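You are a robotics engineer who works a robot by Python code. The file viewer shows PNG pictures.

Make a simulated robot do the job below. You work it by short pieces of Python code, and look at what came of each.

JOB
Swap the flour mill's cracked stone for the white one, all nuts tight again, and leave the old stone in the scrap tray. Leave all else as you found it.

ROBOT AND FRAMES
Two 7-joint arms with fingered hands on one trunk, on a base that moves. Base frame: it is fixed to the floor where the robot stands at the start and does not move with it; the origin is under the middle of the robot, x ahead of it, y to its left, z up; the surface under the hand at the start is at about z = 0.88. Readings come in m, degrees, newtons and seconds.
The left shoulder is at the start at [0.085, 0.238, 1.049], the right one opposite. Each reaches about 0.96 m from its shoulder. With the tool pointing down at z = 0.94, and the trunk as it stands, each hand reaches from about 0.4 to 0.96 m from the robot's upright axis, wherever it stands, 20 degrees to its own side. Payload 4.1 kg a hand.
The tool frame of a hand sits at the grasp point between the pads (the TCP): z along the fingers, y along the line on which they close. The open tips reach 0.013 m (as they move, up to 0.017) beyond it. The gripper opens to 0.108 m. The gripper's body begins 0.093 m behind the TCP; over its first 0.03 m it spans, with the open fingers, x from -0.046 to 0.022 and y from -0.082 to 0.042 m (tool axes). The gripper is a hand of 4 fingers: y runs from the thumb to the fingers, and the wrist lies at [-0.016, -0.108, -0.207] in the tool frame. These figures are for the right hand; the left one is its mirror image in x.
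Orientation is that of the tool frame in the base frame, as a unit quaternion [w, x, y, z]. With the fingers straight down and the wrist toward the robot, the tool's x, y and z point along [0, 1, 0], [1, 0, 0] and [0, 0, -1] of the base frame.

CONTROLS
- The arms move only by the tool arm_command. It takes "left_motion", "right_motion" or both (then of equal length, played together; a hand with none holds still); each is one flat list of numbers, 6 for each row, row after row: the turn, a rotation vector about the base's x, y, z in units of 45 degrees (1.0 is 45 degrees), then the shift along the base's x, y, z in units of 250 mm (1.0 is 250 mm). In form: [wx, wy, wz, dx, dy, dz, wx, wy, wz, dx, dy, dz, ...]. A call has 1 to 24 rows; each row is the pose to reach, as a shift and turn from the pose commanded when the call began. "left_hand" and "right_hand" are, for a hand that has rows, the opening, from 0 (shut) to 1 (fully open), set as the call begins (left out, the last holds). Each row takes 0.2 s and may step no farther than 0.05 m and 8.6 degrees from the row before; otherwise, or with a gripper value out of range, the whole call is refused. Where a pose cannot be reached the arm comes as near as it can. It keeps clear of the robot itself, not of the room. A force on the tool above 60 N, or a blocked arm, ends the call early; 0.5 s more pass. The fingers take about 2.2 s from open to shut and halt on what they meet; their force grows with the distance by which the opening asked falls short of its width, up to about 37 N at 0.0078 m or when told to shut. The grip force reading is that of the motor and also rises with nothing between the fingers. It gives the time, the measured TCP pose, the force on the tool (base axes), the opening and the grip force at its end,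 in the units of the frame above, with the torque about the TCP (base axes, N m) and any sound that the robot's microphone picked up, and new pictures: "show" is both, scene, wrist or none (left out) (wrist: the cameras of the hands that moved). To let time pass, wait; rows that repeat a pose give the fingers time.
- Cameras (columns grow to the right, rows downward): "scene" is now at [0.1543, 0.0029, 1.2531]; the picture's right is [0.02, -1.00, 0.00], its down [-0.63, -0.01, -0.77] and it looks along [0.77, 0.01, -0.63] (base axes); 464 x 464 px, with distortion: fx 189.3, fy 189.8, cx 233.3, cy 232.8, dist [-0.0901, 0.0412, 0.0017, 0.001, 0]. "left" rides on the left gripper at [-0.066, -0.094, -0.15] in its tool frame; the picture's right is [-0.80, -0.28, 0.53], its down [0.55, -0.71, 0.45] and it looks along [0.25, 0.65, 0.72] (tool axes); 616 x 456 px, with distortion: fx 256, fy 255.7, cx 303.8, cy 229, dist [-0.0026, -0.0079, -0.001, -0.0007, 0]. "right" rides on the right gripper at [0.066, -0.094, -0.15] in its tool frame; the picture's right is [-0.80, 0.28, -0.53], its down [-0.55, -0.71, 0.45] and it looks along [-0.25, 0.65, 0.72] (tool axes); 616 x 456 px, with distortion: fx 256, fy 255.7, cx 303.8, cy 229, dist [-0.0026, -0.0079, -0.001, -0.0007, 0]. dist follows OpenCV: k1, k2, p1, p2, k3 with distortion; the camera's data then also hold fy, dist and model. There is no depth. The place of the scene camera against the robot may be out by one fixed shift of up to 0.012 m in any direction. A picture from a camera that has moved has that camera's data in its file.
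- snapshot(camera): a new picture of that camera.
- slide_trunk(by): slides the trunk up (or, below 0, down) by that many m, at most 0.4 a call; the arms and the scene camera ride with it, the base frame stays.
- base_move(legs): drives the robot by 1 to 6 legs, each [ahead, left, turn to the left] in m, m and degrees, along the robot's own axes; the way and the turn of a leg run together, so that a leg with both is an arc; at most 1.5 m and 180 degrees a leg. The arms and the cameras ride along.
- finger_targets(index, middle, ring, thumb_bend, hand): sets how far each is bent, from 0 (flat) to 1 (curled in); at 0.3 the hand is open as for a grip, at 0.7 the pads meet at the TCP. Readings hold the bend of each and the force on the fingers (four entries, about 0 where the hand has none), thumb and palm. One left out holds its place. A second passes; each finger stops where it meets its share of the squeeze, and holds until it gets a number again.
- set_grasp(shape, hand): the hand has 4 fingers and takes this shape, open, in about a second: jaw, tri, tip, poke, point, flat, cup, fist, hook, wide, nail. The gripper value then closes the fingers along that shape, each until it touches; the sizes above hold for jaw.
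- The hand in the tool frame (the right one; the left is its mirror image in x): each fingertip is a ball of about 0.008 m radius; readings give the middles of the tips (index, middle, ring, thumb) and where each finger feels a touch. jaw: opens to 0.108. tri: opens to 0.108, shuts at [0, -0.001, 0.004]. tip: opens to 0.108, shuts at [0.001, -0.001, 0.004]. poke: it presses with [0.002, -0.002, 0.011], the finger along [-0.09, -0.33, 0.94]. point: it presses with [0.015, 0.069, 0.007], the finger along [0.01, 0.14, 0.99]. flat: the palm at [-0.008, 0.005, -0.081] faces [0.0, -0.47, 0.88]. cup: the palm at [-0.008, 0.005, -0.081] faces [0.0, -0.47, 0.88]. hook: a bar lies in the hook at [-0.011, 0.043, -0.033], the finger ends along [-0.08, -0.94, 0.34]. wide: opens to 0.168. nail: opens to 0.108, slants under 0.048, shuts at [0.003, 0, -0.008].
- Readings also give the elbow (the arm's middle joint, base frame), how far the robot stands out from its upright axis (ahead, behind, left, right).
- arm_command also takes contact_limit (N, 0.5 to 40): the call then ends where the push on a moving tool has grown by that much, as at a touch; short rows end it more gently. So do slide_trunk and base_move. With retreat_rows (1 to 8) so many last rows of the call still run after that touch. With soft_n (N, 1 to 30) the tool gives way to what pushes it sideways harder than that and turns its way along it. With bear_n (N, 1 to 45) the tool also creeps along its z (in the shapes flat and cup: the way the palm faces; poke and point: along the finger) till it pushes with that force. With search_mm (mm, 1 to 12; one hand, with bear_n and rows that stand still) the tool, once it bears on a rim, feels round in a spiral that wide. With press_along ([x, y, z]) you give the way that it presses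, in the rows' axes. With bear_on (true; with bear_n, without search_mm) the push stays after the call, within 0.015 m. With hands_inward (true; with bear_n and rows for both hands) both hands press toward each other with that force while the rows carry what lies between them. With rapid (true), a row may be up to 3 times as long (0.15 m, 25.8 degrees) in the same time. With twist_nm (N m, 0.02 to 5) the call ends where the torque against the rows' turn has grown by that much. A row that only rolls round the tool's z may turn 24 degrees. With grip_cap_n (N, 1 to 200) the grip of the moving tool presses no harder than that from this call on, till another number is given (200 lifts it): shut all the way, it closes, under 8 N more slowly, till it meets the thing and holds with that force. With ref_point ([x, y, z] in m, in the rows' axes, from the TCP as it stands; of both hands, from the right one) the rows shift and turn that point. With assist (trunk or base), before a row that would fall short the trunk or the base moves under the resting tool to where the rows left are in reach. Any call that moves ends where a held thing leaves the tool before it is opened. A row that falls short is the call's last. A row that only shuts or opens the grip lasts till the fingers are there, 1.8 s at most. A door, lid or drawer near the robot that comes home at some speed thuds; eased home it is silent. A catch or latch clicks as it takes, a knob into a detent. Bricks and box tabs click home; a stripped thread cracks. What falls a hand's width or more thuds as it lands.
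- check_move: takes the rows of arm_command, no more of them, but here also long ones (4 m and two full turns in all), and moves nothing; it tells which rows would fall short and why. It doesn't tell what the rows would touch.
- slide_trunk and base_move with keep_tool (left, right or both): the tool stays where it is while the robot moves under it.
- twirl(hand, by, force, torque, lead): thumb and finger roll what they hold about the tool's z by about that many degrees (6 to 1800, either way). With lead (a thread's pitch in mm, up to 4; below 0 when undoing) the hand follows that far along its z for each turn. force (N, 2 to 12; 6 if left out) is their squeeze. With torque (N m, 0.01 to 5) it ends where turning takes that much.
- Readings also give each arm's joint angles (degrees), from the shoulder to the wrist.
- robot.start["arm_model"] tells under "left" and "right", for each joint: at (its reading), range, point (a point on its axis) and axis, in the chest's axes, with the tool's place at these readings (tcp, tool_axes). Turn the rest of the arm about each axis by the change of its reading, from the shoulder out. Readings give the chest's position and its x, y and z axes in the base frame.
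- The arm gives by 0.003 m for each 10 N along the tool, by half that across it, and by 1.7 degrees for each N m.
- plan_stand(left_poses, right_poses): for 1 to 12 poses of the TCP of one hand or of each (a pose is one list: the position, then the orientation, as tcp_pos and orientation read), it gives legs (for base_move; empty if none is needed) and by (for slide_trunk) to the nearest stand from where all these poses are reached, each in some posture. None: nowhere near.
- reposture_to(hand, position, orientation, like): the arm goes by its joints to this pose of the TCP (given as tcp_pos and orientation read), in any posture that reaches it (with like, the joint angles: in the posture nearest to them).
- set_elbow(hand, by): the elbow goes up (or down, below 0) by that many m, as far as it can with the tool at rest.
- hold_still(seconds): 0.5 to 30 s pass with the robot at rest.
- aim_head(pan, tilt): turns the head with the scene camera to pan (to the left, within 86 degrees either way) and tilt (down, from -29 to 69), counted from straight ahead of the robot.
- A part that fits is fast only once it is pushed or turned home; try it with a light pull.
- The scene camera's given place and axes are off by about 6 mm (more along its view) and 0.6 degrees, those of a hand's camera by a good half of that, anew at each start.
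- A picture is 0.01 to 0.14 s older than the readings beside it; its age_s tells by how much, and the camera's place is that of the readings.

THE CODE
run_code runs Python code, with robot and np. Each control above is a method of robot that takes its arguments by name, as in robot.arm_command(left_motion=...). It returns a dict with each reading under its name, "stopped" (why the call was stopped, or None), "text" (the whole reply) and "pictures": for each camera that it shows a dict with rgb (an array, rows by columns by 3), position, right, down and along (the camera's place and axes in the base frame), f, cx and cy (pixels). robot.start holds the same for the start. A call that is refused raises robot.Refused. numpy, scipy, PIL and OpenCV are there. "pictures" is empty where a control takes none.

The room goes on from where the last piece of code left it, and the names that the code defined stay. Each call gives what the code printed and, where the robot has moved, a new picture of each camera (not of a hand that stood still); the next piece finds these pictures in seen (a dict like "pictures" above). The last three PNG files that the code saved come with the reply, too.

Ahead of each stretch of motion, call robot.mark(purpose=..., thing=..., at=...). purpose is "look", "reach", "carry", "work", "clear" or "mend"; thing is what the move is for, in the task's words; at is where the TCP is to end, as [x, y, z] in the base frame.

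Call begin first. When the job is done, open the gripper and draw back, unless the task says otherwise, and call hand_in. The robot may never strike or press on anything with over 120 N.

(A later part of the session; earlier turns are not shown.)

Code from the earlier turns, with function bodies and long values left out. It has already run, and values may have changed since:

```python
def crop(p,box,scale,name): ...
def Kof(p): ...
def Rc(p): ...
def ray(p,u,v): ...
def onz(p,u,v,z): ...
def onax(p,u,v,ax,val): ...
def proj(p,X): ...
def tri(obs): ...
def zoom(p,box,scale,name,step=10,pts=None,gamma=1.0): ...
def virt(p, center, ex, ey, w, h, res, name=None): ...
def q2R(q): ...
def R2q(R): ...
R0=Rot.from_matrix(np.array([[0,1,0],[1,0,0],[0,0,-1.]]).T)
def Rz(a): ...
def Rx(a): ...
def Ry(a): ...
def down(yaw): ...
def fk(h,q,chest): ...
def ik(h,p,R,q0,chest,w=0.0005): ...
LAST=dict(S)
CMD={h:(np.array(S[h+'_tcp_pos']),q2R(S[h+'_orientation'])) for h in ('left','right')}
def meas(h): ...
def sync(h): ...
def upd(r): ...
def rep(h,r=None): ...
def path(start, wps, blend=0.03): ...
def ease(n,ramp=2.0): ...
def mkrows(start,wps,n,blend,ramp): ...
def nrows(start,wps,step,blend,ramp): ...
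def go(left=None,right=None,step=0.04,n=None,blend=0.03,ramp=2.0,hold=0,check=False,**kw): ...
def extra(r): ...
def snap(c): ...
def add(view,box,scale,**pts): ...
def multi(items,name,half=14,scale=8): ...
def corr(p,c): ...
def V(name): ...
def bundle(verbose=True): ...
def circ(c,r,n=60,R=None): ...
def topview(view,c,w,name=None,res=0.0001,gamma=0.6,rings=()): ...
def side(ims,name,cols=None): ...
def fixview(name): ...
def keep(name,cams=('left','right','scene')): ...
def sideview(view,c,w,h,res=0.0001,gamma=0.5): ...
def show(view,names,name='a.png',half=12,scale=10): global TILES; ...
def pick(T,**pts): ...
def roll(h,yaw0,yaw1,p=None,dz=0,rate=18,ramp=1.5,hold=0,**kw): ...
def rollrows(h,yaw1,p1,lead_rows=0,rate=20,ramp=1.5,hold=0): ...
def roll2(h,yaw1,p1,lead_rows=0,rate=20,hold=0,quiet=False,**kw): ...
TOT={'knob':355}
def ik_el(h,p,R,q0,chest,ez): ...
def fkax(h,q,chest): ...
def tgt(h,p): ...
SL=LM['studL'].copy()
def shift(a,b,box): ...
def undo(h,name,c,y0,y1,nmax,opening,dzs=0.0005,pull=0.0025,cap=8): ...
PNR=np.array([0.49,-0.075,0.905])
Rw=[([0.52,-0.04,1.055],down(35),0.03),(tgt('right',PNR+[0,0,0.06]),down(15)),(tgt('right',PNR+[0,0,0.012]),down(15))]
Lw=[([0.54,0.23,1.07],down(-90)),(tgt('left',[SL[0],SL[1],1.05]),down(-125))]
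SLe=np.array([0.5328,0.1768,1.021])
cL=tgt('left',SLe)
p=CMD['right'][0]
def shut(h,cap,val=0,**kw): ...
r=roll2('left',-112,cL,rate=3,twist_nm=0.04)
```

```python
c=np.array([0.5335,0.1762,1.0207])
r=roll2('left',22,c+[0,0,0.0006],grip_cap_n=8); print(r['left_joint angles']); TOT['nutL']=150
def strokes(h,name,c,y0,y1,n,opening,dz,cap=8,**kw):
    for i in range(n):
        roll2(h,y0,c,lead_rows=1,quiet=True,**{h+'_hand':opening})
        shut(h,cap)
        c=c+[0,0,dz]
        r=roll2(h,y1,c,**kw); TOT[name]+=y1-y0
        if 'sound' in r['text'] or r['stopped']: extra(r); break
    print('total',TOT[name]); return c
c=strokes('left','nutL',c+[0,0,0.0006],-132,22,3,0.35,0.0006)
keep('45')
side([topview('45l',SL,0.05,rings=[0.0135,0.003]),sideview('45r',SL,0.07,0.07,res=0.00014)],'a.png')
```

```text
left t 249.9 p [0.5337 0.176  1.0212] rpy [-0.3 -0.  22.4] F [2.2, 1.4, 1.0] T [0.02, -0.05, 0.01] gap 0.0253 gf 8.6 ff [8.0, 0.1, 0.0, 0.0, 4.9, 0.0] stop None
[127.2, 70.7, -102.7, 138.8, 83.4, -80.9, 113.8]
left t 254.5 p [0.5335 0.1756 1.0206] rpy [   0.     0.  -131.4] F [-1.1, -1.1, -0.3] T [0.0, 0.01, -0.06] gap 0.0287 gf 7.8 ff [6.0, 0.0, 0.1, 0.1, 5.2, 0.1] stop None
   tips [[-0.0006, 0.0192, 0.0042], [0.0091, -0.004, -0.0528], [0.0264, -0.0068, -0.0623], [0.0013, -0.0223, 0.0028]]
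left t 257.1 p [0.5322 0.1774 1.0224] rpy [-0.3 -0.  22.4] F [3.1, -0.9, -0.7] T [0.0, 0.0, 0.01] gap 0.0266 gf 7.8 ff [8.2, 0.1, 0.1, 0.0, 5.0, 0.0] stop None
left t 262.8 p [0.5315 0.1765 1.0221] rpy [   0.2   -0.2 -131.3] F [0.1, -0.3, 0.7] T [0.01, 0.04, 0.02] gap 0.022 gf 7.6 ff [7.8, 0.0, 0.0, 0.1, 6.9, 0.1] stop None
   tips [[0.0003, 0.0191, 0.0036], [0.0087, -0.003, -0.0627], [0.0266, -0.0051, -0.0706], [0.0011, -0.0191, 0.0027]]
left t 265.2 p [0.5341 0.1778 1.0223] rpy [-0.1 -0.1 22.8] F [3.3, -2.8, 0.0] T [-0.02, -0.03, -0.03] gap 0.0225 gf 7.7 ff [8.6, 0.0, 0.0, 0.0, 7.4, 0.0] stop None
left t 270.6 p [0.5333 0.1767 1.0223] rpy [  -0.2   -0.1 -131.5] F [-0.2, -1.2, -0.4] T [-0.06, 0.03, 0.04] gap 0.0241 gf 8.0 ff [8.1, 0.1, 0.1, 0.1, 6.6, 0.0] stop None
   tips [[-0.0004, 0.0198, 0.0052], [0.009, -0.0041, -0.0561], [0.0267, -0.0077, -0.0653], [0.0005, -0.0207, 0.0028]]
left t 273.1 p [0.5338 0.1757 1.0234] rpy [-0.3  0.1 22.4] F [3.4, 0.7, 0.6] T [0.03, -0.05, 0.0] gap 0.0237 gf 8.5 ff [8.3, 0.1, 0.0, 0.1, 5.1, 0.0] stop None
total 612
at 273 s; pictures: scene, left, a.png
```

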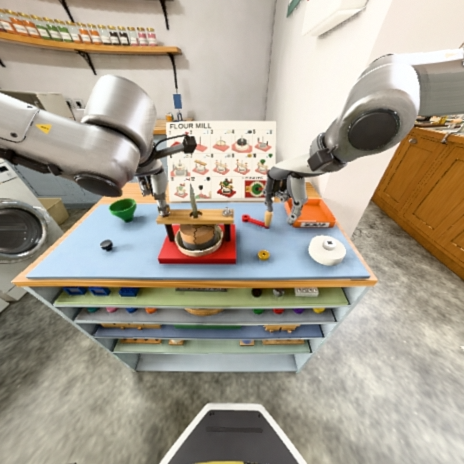

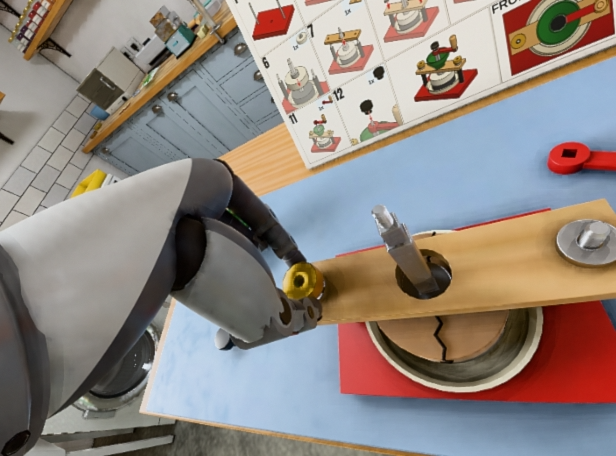

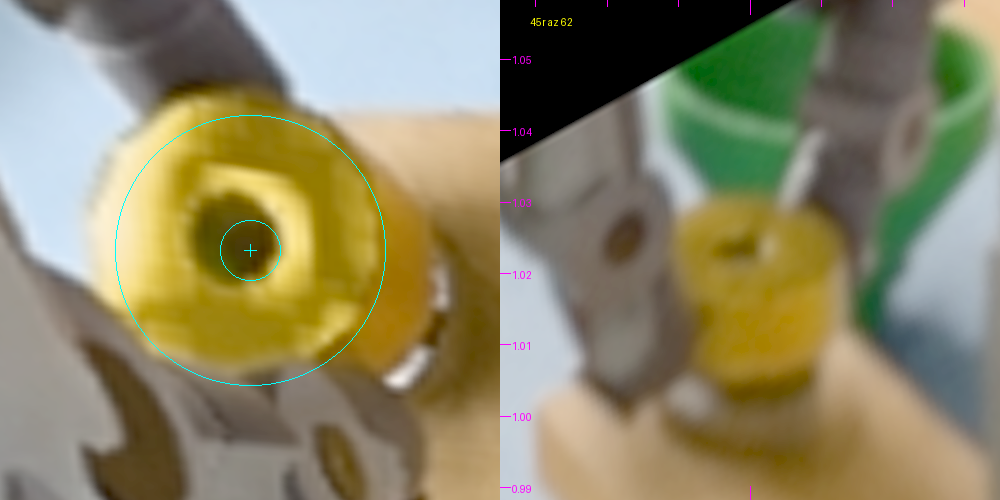

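```python
c=c+[0.0007,0,0]
c=strokes('left','nutL',c,-132,22,2,0.35,0.0006)
c,free=undo('left','nutL',c,-132,22,3,0.35,dzs=0.0005,pull=0.003)
print(c,free,LAST['left_gripper_force'])
keep('46')
side([topview('46l',SL,0.05,rings=[0.0135,0.003]),sideview('46r',SL,0.07,0.07,res=0.00014)],'a.png')
```

```text
left t 278.1 p [0.5336 0.1763 1.0225] rpy [   0.1   -0.1 -131.8] F [-1.3, -1.6, 0.4] T [-0.03, -0.01, -0.06] gap 0.0247 gf 7.8 ff [8.5, 0.1, 0.0, 0.0, 6.7, 0.1] stop None
   tips [[-0.0007, 0.0198, 0.004], [0.0087, -0.0036, -0.0575], [0.0268, -0.0074, -0.0657], [0.0014, -0.0206, 0.0029]]
left t 280.6 p [0.5348 0.1774 1.0226] rpy [ 0.1 -0.2 22.2] F [-0.1, 0.2, 0.7] T [0.03, -0.03, 0.01] gap 0.0248 gf 8.2 ff [6.8, 0.0, 0.0, 0.1, 7.2, 0.0] stop None
left t 285.9 p [0.5329 0.1763 1.0251] rpy [   0.     0.  -131.3] F [0.0, 0.0, -0.3] T [0.01, 0.01, 0.02] gap 0.0216 gf 8.4 ff [8.0, 0.0, 0.0, 0.0, 7.4, 0.1] stop None
   tips [[0.0, 0.0188, 0.0046], [0.0096, -0.004, -0.0569], [0.0272, -0.0074, -0.0646], [0.001, -0.0199, 0.0038]]
left t 288.3 p [0.5331 0.1768 1.0262] rpy [-0.2  0.  22.5] F [0.1, -0.4, -0.3] T [0.02, -0.02, -0.01] gap 0.0211 gf 7.7 ff [7.6, 0.1, 0.1, 0.0, 7.6, 0.1] stop None
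total 920
left t 293.3 p [0.5332 0.1763 1.0255] rpy [  -0.     0.1 -131.2] F [0.7, -2.0, -0.5] T [0.0, 0.03, 0.1] gap 0.0239 gf 7.8 ff [8.0, 0.0, 0.0, 0.0, 6.4, 0.0] stop None
   tips [[-0.0016, 0.0192, 0.0046], [0.0089, -0.0043, -0.0561], [0.0269, -0.0067, -0.0646], [0.0018, -0.021, 0.0032]]
left t 296.4 p [0.5341 0.1774 1.0259] rpy [ 0.2  0.1 22.4] F [-0.1, 1.0, -2.0] T [-0.01, 0.06, -0.01] gap 0.0226 gf 7.7 ff [6.1, 0.0, 0.0, 0.0, 6.4, 0.1] stop None
  total 1074 mean [0.08, 1.07, -0.14]
[0.5342 0.1762 1.0248] True 7.7
at 296 s; pictures: scene, left, a.png
```

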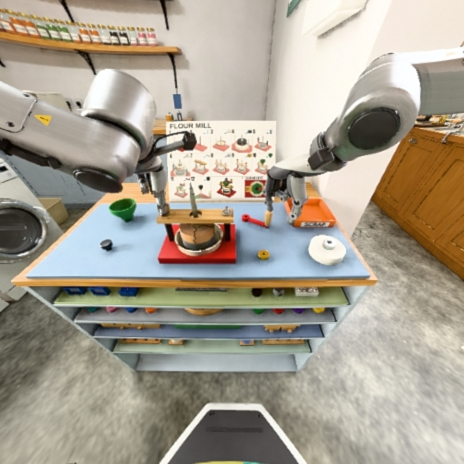

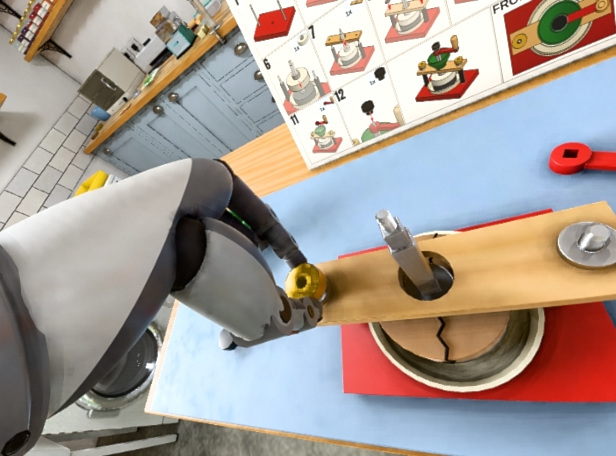

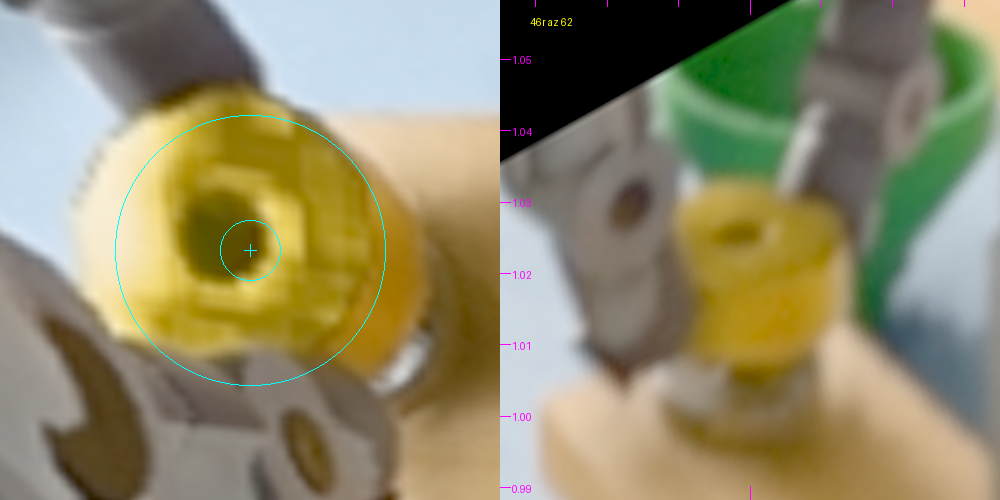

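```python
PNL=np.array([0.50,0.275,0.905])
robot.mark(purpose='carry',thing='left nut: off its stud and onto the mat',at=[float(x) for x in PNL])
p=CMD['left'][0]
r=go([(p+[0,0,0.024],down(22))],n=5,contact_limit=3.5); print(r['left_fingertips'])
keep('47')
side([sideview(v,SL+[0,0,0.01],0.06,0.08) for v in ('47l','47r')],'b.png')
```

```text
left t 297.4 p [0.5343 0.1772 1.0281] rpy [ 0.2 -0.  22.4] F [0.0, 0.4, 0.1] T [0.04, -0.01, 0.02] gap 0.0226 gf 7.8 ff [6.9, 0.0, 0.0, 0.0, 7.0, 0.0] stop stopped in row 2 (left hand): the force on the tool changed by as much as was asked; the commanded pose now lies on the row's line, as far along as the tool got
[[-0.0013, 0.0188, 0.0049], [0.0082, -0.0021, -0.0642], [0.0283, -0.0048, -0.0706], [0.0018, -0.021, 0.0032]]
at 297 s; pictures: scene, b.png
```

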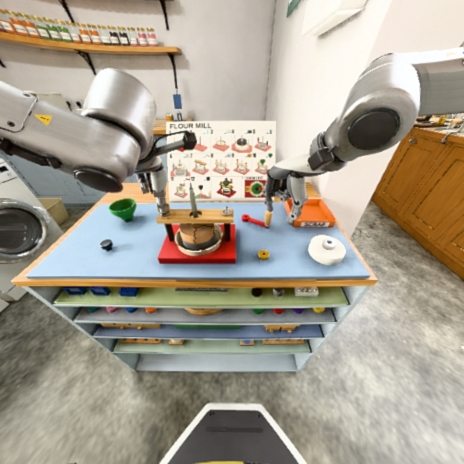

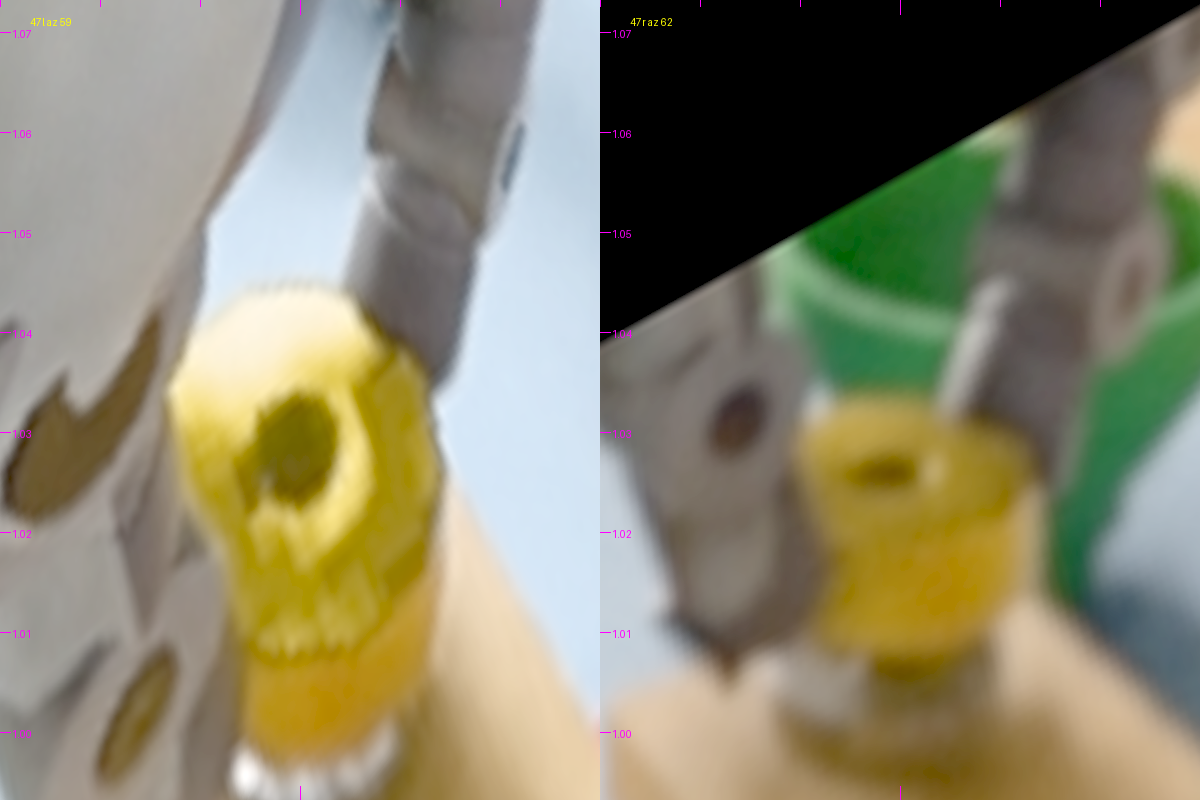

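```python
robot.mark(purpose='work',thing='left nut: undo it',at=[0.534,0.1765,1.025])
c=np.array([0.5342,0.1768,1.0248])
c,free=undo('left','nutL',c,-132,22,1,0.35,dzs=0.0005,pull=0.004)
if free:
    robot.mark(purpose='carry',thing='left nut: off its stud and onto the mat',at=[float(x) for x in PNL])
    p=CMD['left'][0]
    r=go([(p+[0,0,0.024],down(22))],n=5,contact_limit=3.5); print(r['left_fingertips'])
keep('48')
side([sideview(v,SL+[0,0,0.01],0.06,0.08) for v in ('48l','48r')],'b.png')
```

```text
left t 302.3 p [0.5342 0.1765 1.0235] rpy [  -0.1   -0.1 -131.7] F [-0.9, -1.1, 1.0] T [0.0, 0.06, -0.02] gap 0.0257 gf 7.1 ff [6.2, 0.0, 0.1, 0.1, 4.5, 0.0] stop None
   tips [[0.0, 0.0202, 0.0051], [0.0091, -0.004, -0.0527], [0.0264, -0.0088, -0.0613], [0.0011, -0.0206, 0.0031]]
left t 305.4 p [0.5345 0.1768 1.0286] rpy [-0.1  0.2 22. ] F [0.5, 0.2, -1.2] T [-0.05, 0.02, 0.0] gap 0.0244 gf 7.9 ff [6.6, 0.0, 0.0, 0.0, 6.3, 0.0] stop None
  total 1228 mean [0.48, 0.92, -0.84]
left t 307.2 p [0.5327 0.1761 1.0518] rpy [-0.1  0.2 22. ] F [0.5, -0.3, -1.5] T [0.02, 0.02, 0.03] gap 0.0238 gf 8.3 ff [6.1, 0.1, 0.1, 0.0, 6.1, 0.1] stop None
[[-0.0003, 0.019, 0.0039], [0.0085, -0.0016, -0.0644], [0.0265, -0.0039, -0.071], [0.0011, -0.0206, 0.0031]]
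at 307 s; pictures: scene, left, b.png
```

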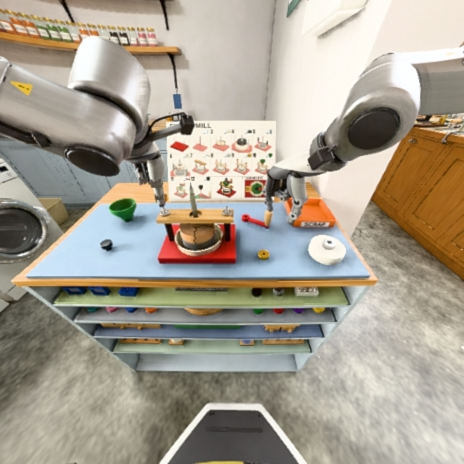

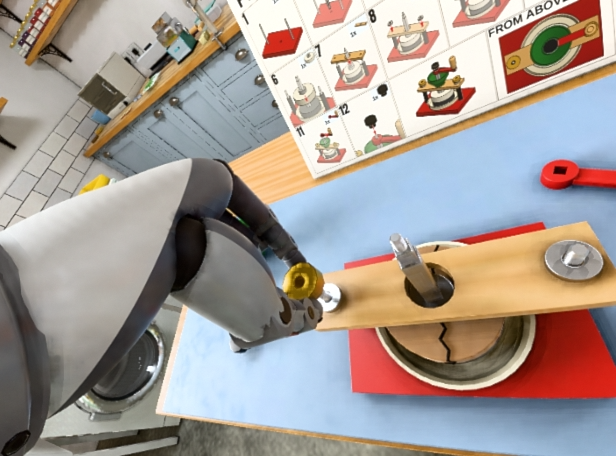

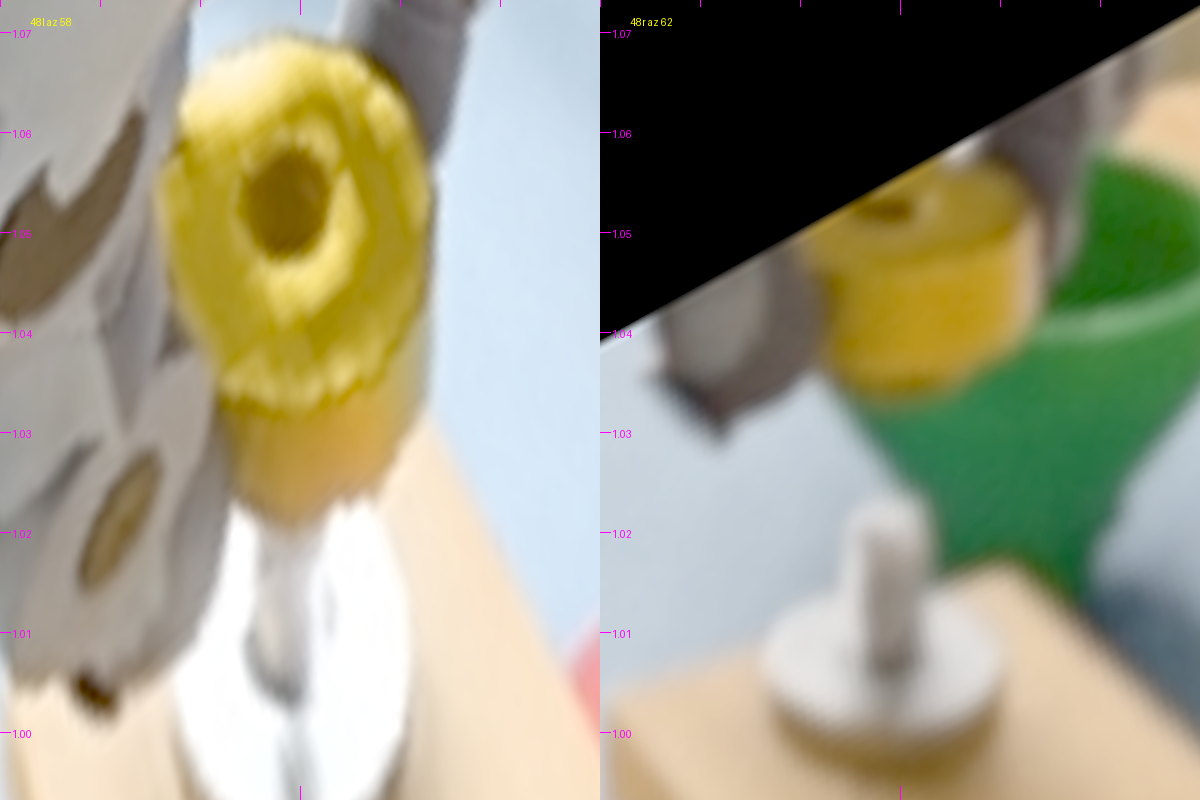

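```python
Lw=[([0.52,0.24,1.055],down(-5),0.03),(tgt('left',PNL+[0,0,0.06]),down(-40)),(tgt('left',PNL+[0,0,0.012]),down(-40))]
r=go(Lw); print(r['left_joint angles'],r['left_fingertips'])
p=CMD['left'][0]
r=go([(p+[0,0,-0.018],down(-40))],n=6,ramp=1,contact_limit=2); print(r['left_fingertips'])
keep('49',('left',))
robot.mark(purpose='clear',thing='left nut',at=[0.52,0.25,1.05])
NUTL1=meas('left')
if r['stopped'] and NUTL1[0][2]<0.909:
    r=upd(robot.arm_command(left_motion=[0.]*6,left_hand=0.42)); rep('left')
keep('50')
side([topview(v,NUTL1[0]+[0,0,0.001],0.05,rings=[0.0135,0.003]) for v in ('49l','50l')],'a.png')
# bridge and washers, seen from the pictures so far
side([topview(v,[0.535,0.098,1.0085],0.2,res=0.00025) for v in ('48l','50r')],'b.png')
```

```text
left t 310.1 p [0.5012 0.2773 0.9159] rpy [ -0.2   0.2 -39.7] F [0.1, -1.1, 0.7] T [0.0, 0.03, 0.01] gap 0.0238 gf 8.0 ff [6.9, 0.0, 0.0, 0.1, 6.8, 0.0] stop None
[121.8, 97.5, -123.2, 141.1, 83.4, -35.9, 28.5] [[0.0003, 0.0178, 0.0038], [0.0085, -0.0016, -0.0644], [0.0265, -0.0039, -0.071], [0.0011, -0.0206, 0.0031]]
left t 311.8 p [0.5003 0.2752 0.9052] rpy [ -0.2   0.2 -39.7] F [0.8, 0.5, -0.3] T [-0.01, -0.01, -0.02] gap 0.0258 gf 8.1 ff [7.0, 0.0, 0.0, 0.0, 6.7, 0.0] stop stopped in row 6 (left hand): the force on the tool changed by as much as was asked; the commanded pose now lies on the row's line, as far along as the tool got
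[[0.0003, 0.0178, 0.0038], [0.0085, -0.0016, -0.0644], [0.0265, -0.0039, -0.071], [0.0011, -0.0206, 0.0031]]
left t 314.2 p [0.5008 0.2747 0.9044] rpy [ -0.2   0.2 -39.6] F [0.0, 1.0, 1.2] T [0.0, 0.01, 0.01] gap 0.0464 gf 0.0 ff [1.4, 0.0, 0.1, 0.0, 0.0, 0.1] stop None
at 314 s; pictures: scene, left, a.png, b.png
```

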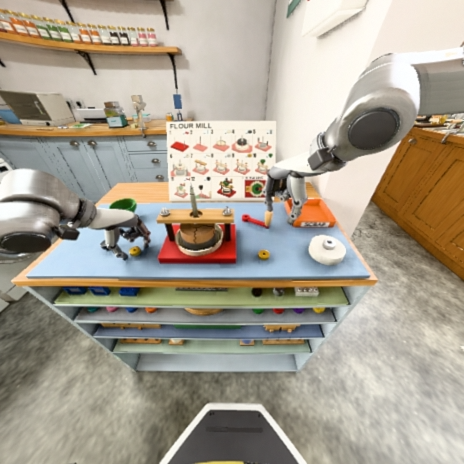

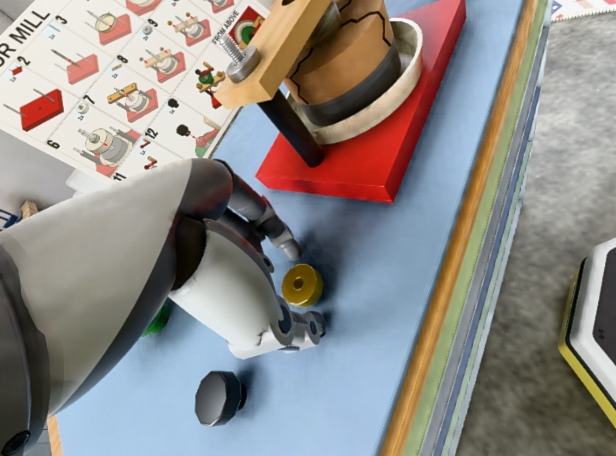

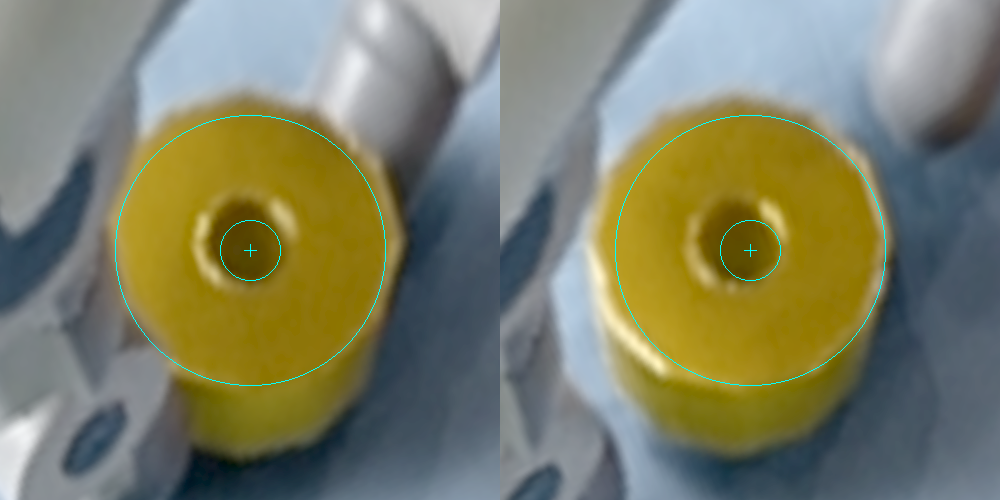

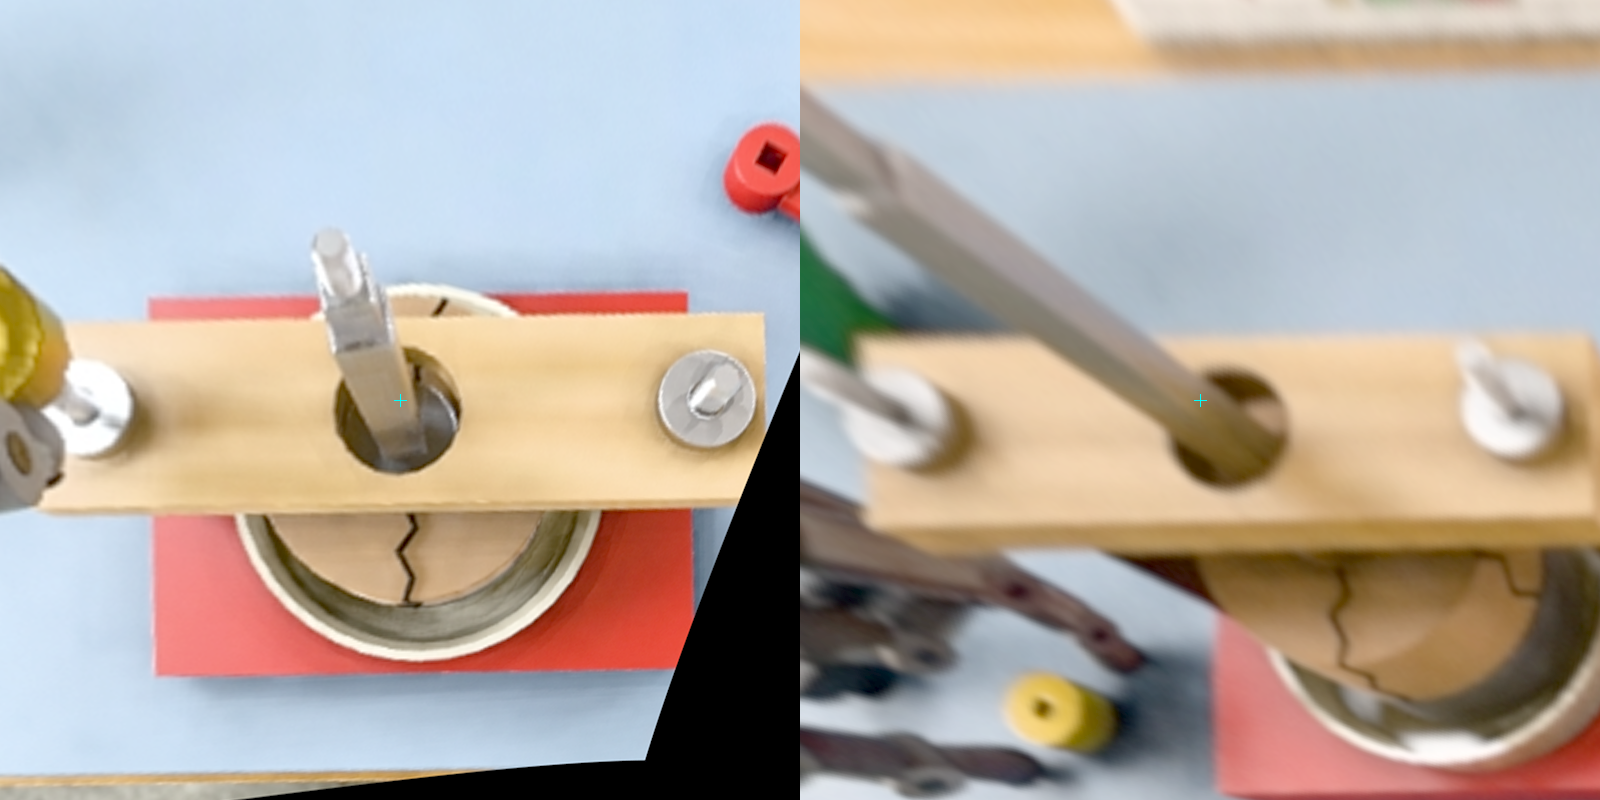

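```python
RB=Rz(0.85)*Rx(-15)*R0
GB=np.array([0.5345,0.117,0.9995])
p=CMD['left'][0]
r=go([(p+[0,0,0.05],down(-38)),([0.52,0.245,1.06],down(-20))])
robot.mark(purpose='reach',thing='bridge',at=[float(x) for x in GB])
upd(robot.set_grasp(shape='tri',hand='left'))
Lw=[([0.533,0.17,1.06],Rz(-3)*Rx(-12)*R0),(tgt('left',GB+[0,0.008,0.035]),RB)]
go(Lw,check=True)
r=go(Lw,left_hand=0.68); print(r['left_joint angles'],r['left_fingertips'])
keep('51')
tp,tR=meas('left')
side([topview('51l',[0.535,0.098,1.0015],0.2,res=0.00025),sideview('51r',[0.535,0.11,1.05],0.16,0.16,res=0.0002)],'b.png')
```

```text
left t 316.0 p [0.5209 0.2454 1.0582] rpy [ -0.2  -0.  -20.2] F [0.8, 0.1, -1.7] T [0.01, 0.03, -0.01] gap 0.0464 gf 0.1 ff [0.0, 0.1, 0.0, 0.1, 0.0, 0.0] stop None
7 rows: every row is in reach
left fingertips at the last pose, as now bent (base frame): [[0.595, 0.117, 1.034], [0.593, 0.135, 1.029], [0.525, 0.167, 1.086], [0.473, 0.131, 1.031]]
left t 318.8 p [0.5358 0.1255 1.0344] rpy [-14.8  -0.1   0.7] F [0.2, 0.2, 0.1] T [-0.03, -0.03, 0.01] gap 0.0741 gf 0.1 ff [0.1, 0.0, 0.0, 0.1, 0.0, 0.0] stop None
[133.2, 76.3, -113.0, 139.5, 77.5, -51.1, 101.7] [[-0.0091, 0.0436, 0.0049], [0.0101, 0.0437, 0.0038], [0.0271, -0.0072, -0.0594], [0.005, -0.0441, 0.0027]]
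at 319 s; pictures: scene, left, b.png
```

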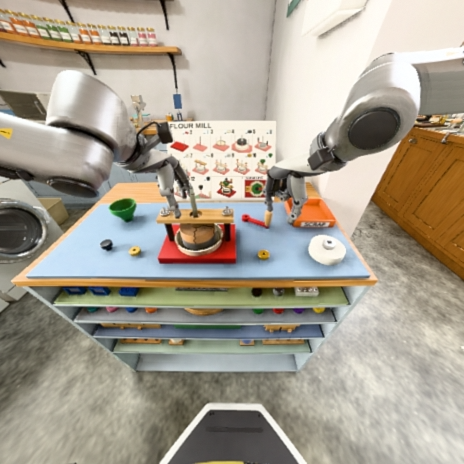

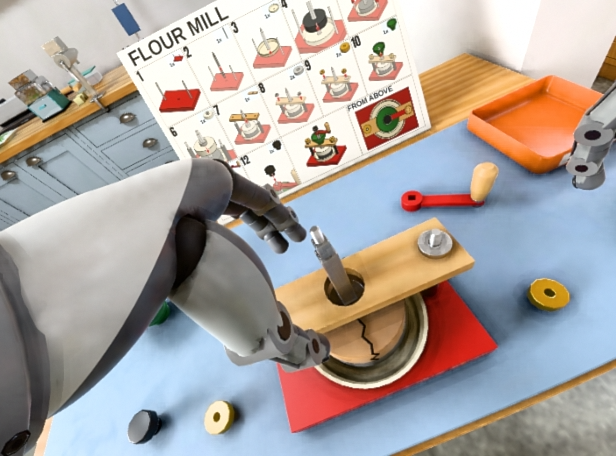

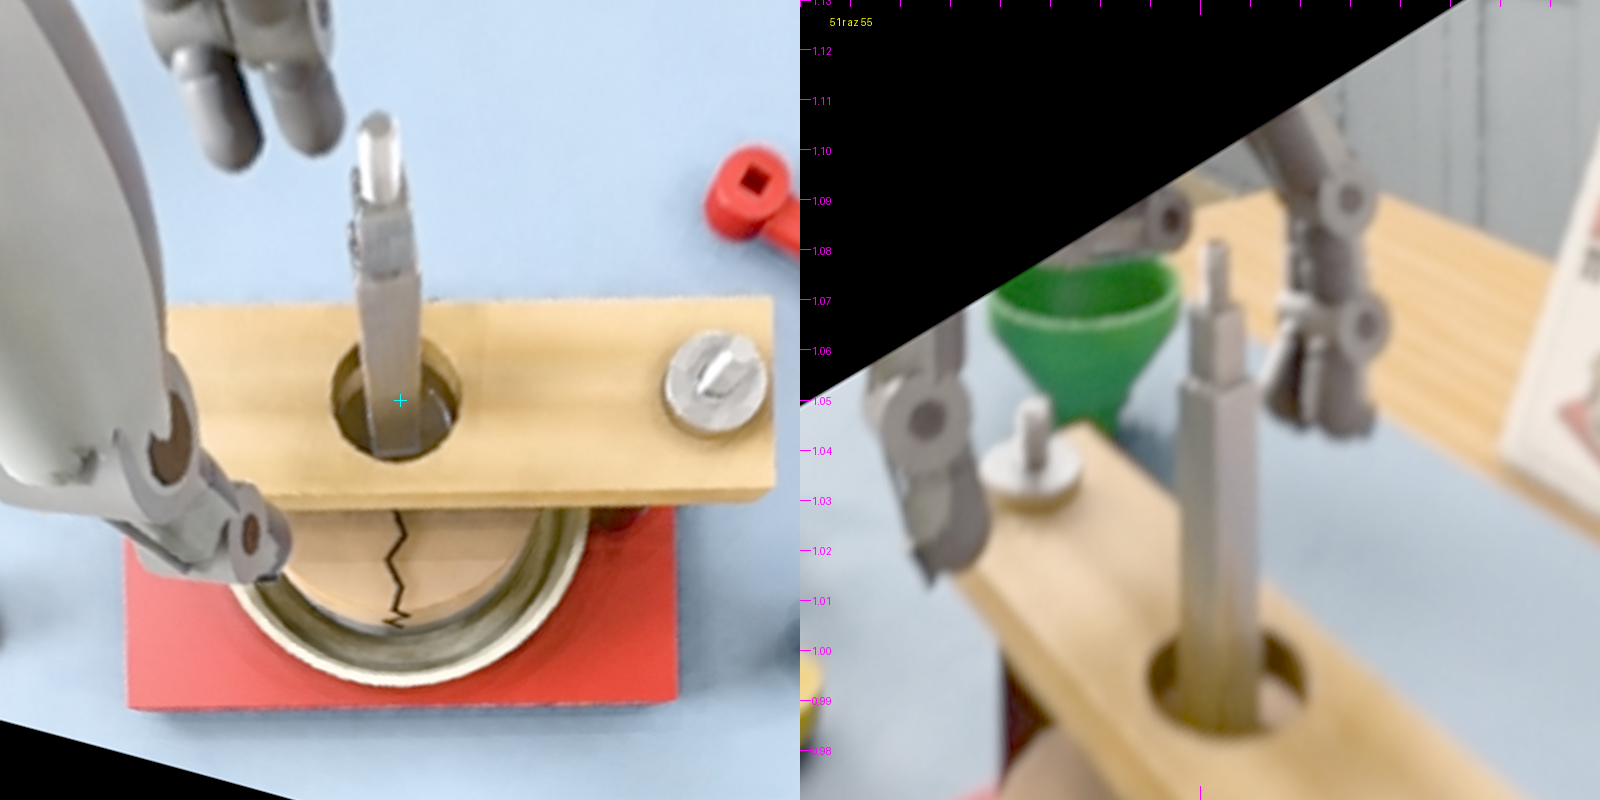

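```python
GB=np.array([0.5356,0.1175,0.9995])
g=tgt('left',GB)
r=go([(g,RB)],step=0.015,left_hand=0.62)
keep('52',('left','right'))
r=shut('left',12); print(r.get('left_touch'))
keep('53')
tp,tR=meas('left'); print(tp+tR.apply(LAST['left_fingertips']))
side([topview('53l',[0.535,0.098,1.0015],0.2,res=0.00025),sideview('53r',[0.535,0.11,1.03],0.16,0.16,res=0.0002)],'b.png')
```

```text
left t 320.0 p [0.5346 0.1185 0.9995] rpy [-14.9  -0.    0.5] F [0.4, -0.2, -0.1] T [0.01, -0.01, 0.0] gap 0.0659 gf 0.1 ff [0.0, 0.0, 0.0, 0.0, 0.0, 0.1] stop None
left t 321.7 p [0.5346 0.1183 0.9997] rpy [-14.9  -0.    0.5] F [1.1, 0.2, -0.1] T [0.03, 0.0, -0.01] gap 0.0426 gf 12.0 ff [5.5, 5.5, 0.0, 0.0, 10.6, 0.1] stop None
   tips [[-0.0088, 0.0277, 0.0043], [0.0089, 0.0285, 0.0044], [0.0268, -0.0078, -0.065], [0.0034, -0.0311, 0.003]]
[[-0.0097, 0.0232, 0.0048], [0.0083, 0.0233, 0.0033], None, [0.0027, -0.0254, 0.0029]]
[[0.5624 0.1089 0.9978]
 [0.563  0.126  0.9932]
 [0.5264 0.1608 1.0556]
 [0.5035 0.1205 0.9959]]
at 322 s; pictures: scene, left, b.png
```

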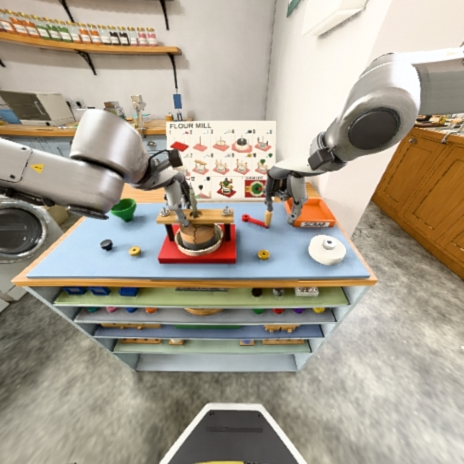

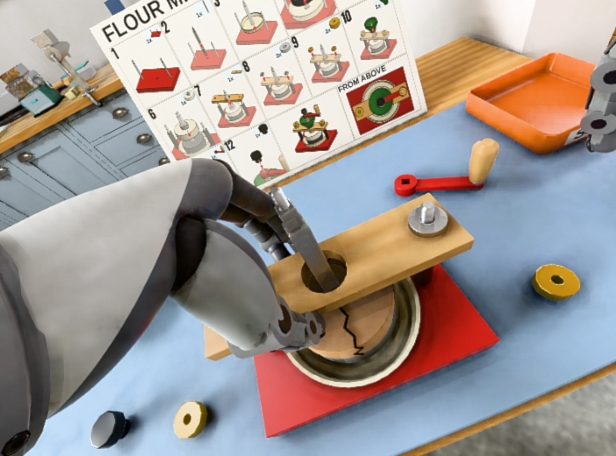

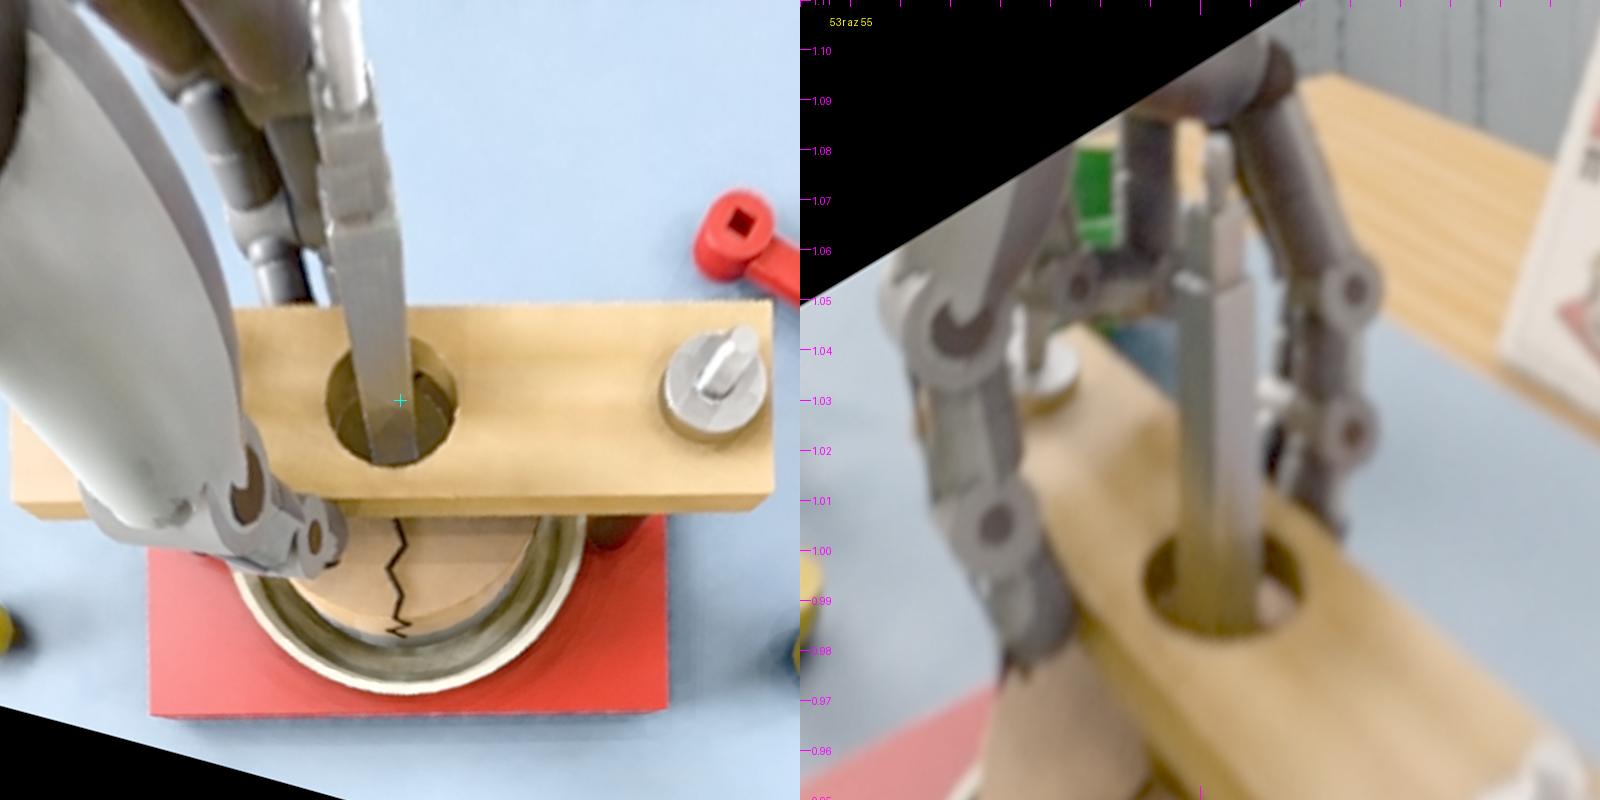

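```python
robot.mark(purpose='carry',thing='bridge with its washers: off the studs and aside',at=[0.55,0.33,1.10])
BR0=(CMD['left'][0].copy(),meas('left'))
r=go([(g+[0,0,0.042],RB)],n=10,contact_limit=5); print(r['left_fingertips'])
keep('54')
side([topview('54l',[0.535,0.098,1.0015+0.042],0.2,res=0.00025),sideview('54r',[0.535,0.09,1.03],0.16,0.16,res=0.0002)],'b.png')
zoom(V('54s'),(145,165,250,270),8,'a.png')
```

```text
left t 324.3 p [0.5328 0.1161 1.0411] rpy [-14.8  -0.1   0.5] F [-0.8, -0.2, -0.5] T [0.02, -0.04, 0.01] gap 0.0414 gf 12.3 ff [5.1, 5.9, 0.1, 0.0, 10.9, 0.0] stop None
[[-0.0094, 0.0292, 0.0057], [0.0089, 0.0285, 0.0044], [0.0265, -0.0037, -0.0704], [0.0034, -0.0311, 0.003]]
at 324 s; pictures: scene, left, b.png, a.png
```

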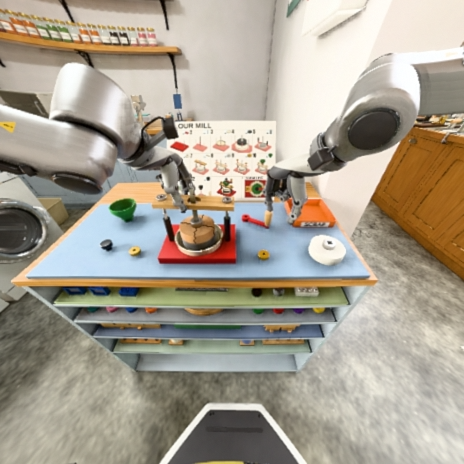

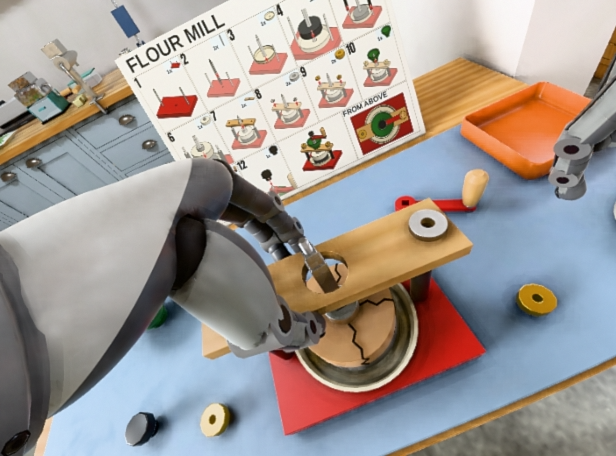

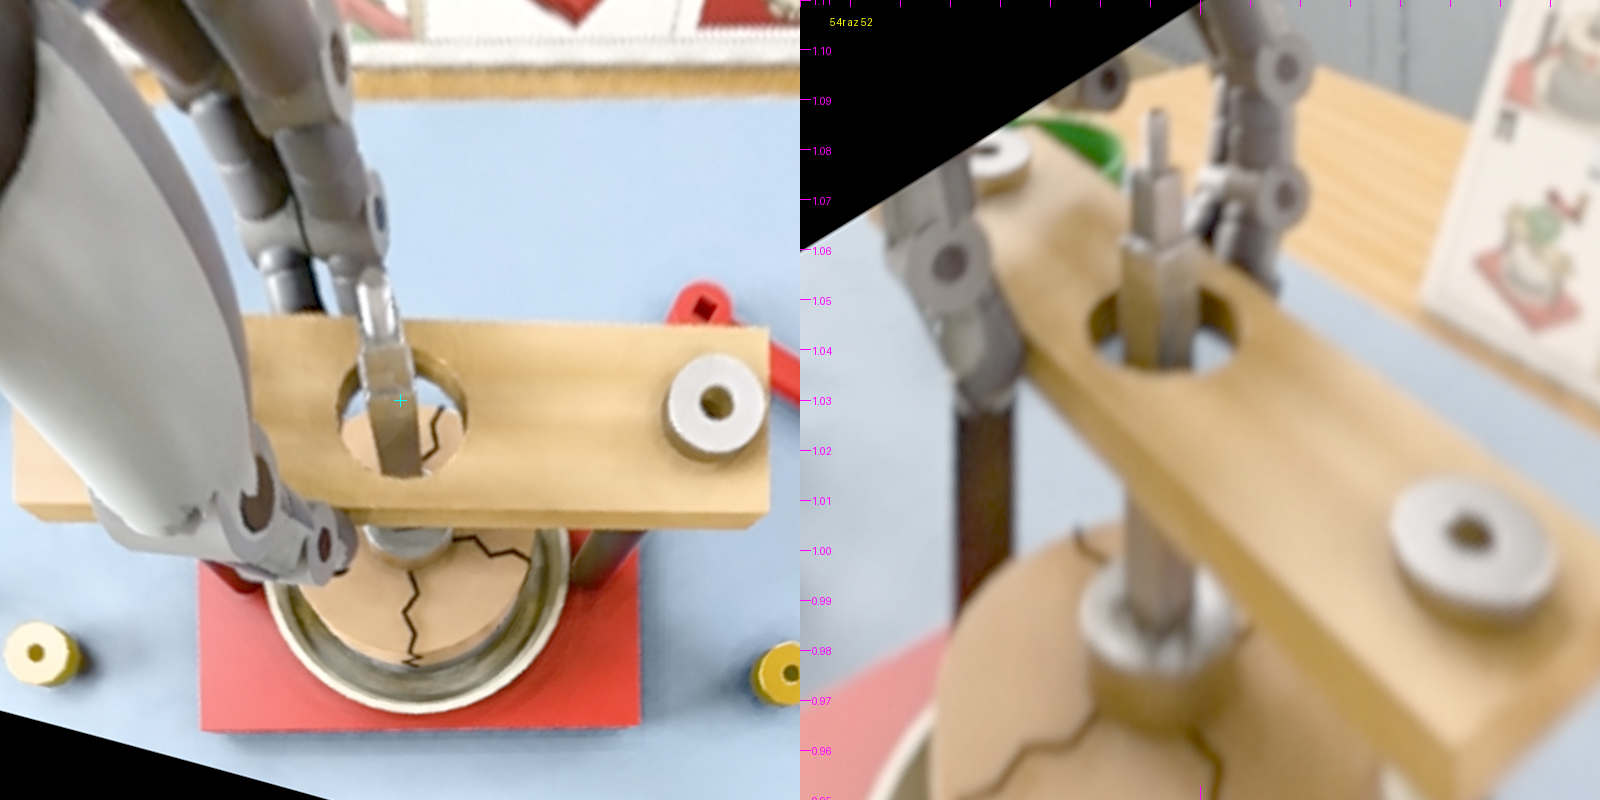

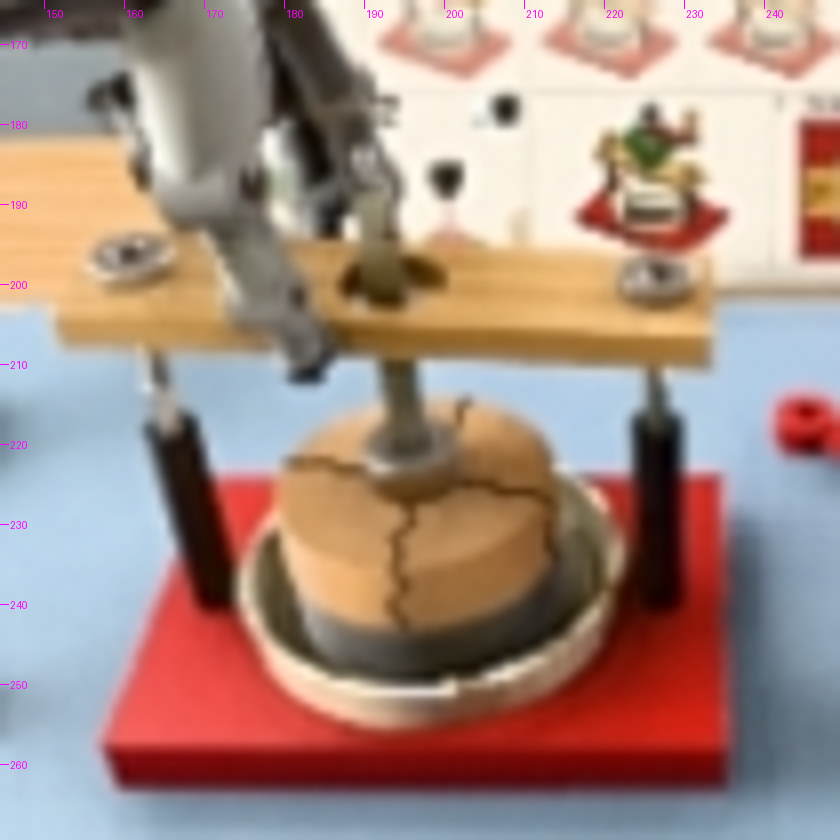

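```python
BR1=(CMD['left'][0].copy(),meas('left'))
HB=np.array([0.575,0.30,1.10]); RHB=Rz(-55)*RB
Lw=[(g+[0,0.001,0.122],RB,0.008),([0.55,0.21,1.125],Rz(-15)*RB,0.04),(HB,RHB)]
go(Lw,check=True,step=0.025)
r=go(Lw,step=0.025); print(r['left_fingertips'],r['left_joint angles'])
keep('55')
side([sideview(v,[0.535,0.098,1.0],0.2,0.22,res=0.0003) for v in ('55l','55r')],'a.png')
```

```text
18 rows: every row is in reach
left fingertips at the last pose, as now bent (base frame): [[0.584, 0.271, 1.097], [0.599, 0.282, 1.093], [0.609, 0.33, 1.161], [0.559, 0.327, 1.095]]
left t 328.4 p [0.5766 0.3002 1.1007] rpy [-14.9  -0.6 -54.3] F [0.0, 0.7, -1.1] T [-0.02, -0.01, 0.03] gap 0.0425 gf 11.3 ff [5.7, 5.5, 0.0, 0.1, 11.2, 0.0] stop None
[[-0.0099, 0.0281, 0.0047], [0.0099, 0.0282, 0.0041], [0.0265, -0.0037, -0.0704], [0.0034, -0.0311, 0.003]] [117.5, 85.3, -94.1, 95.1, 143.8, -70.5, -18.2]
at 328 s; pictures: scene, left, a.png
```

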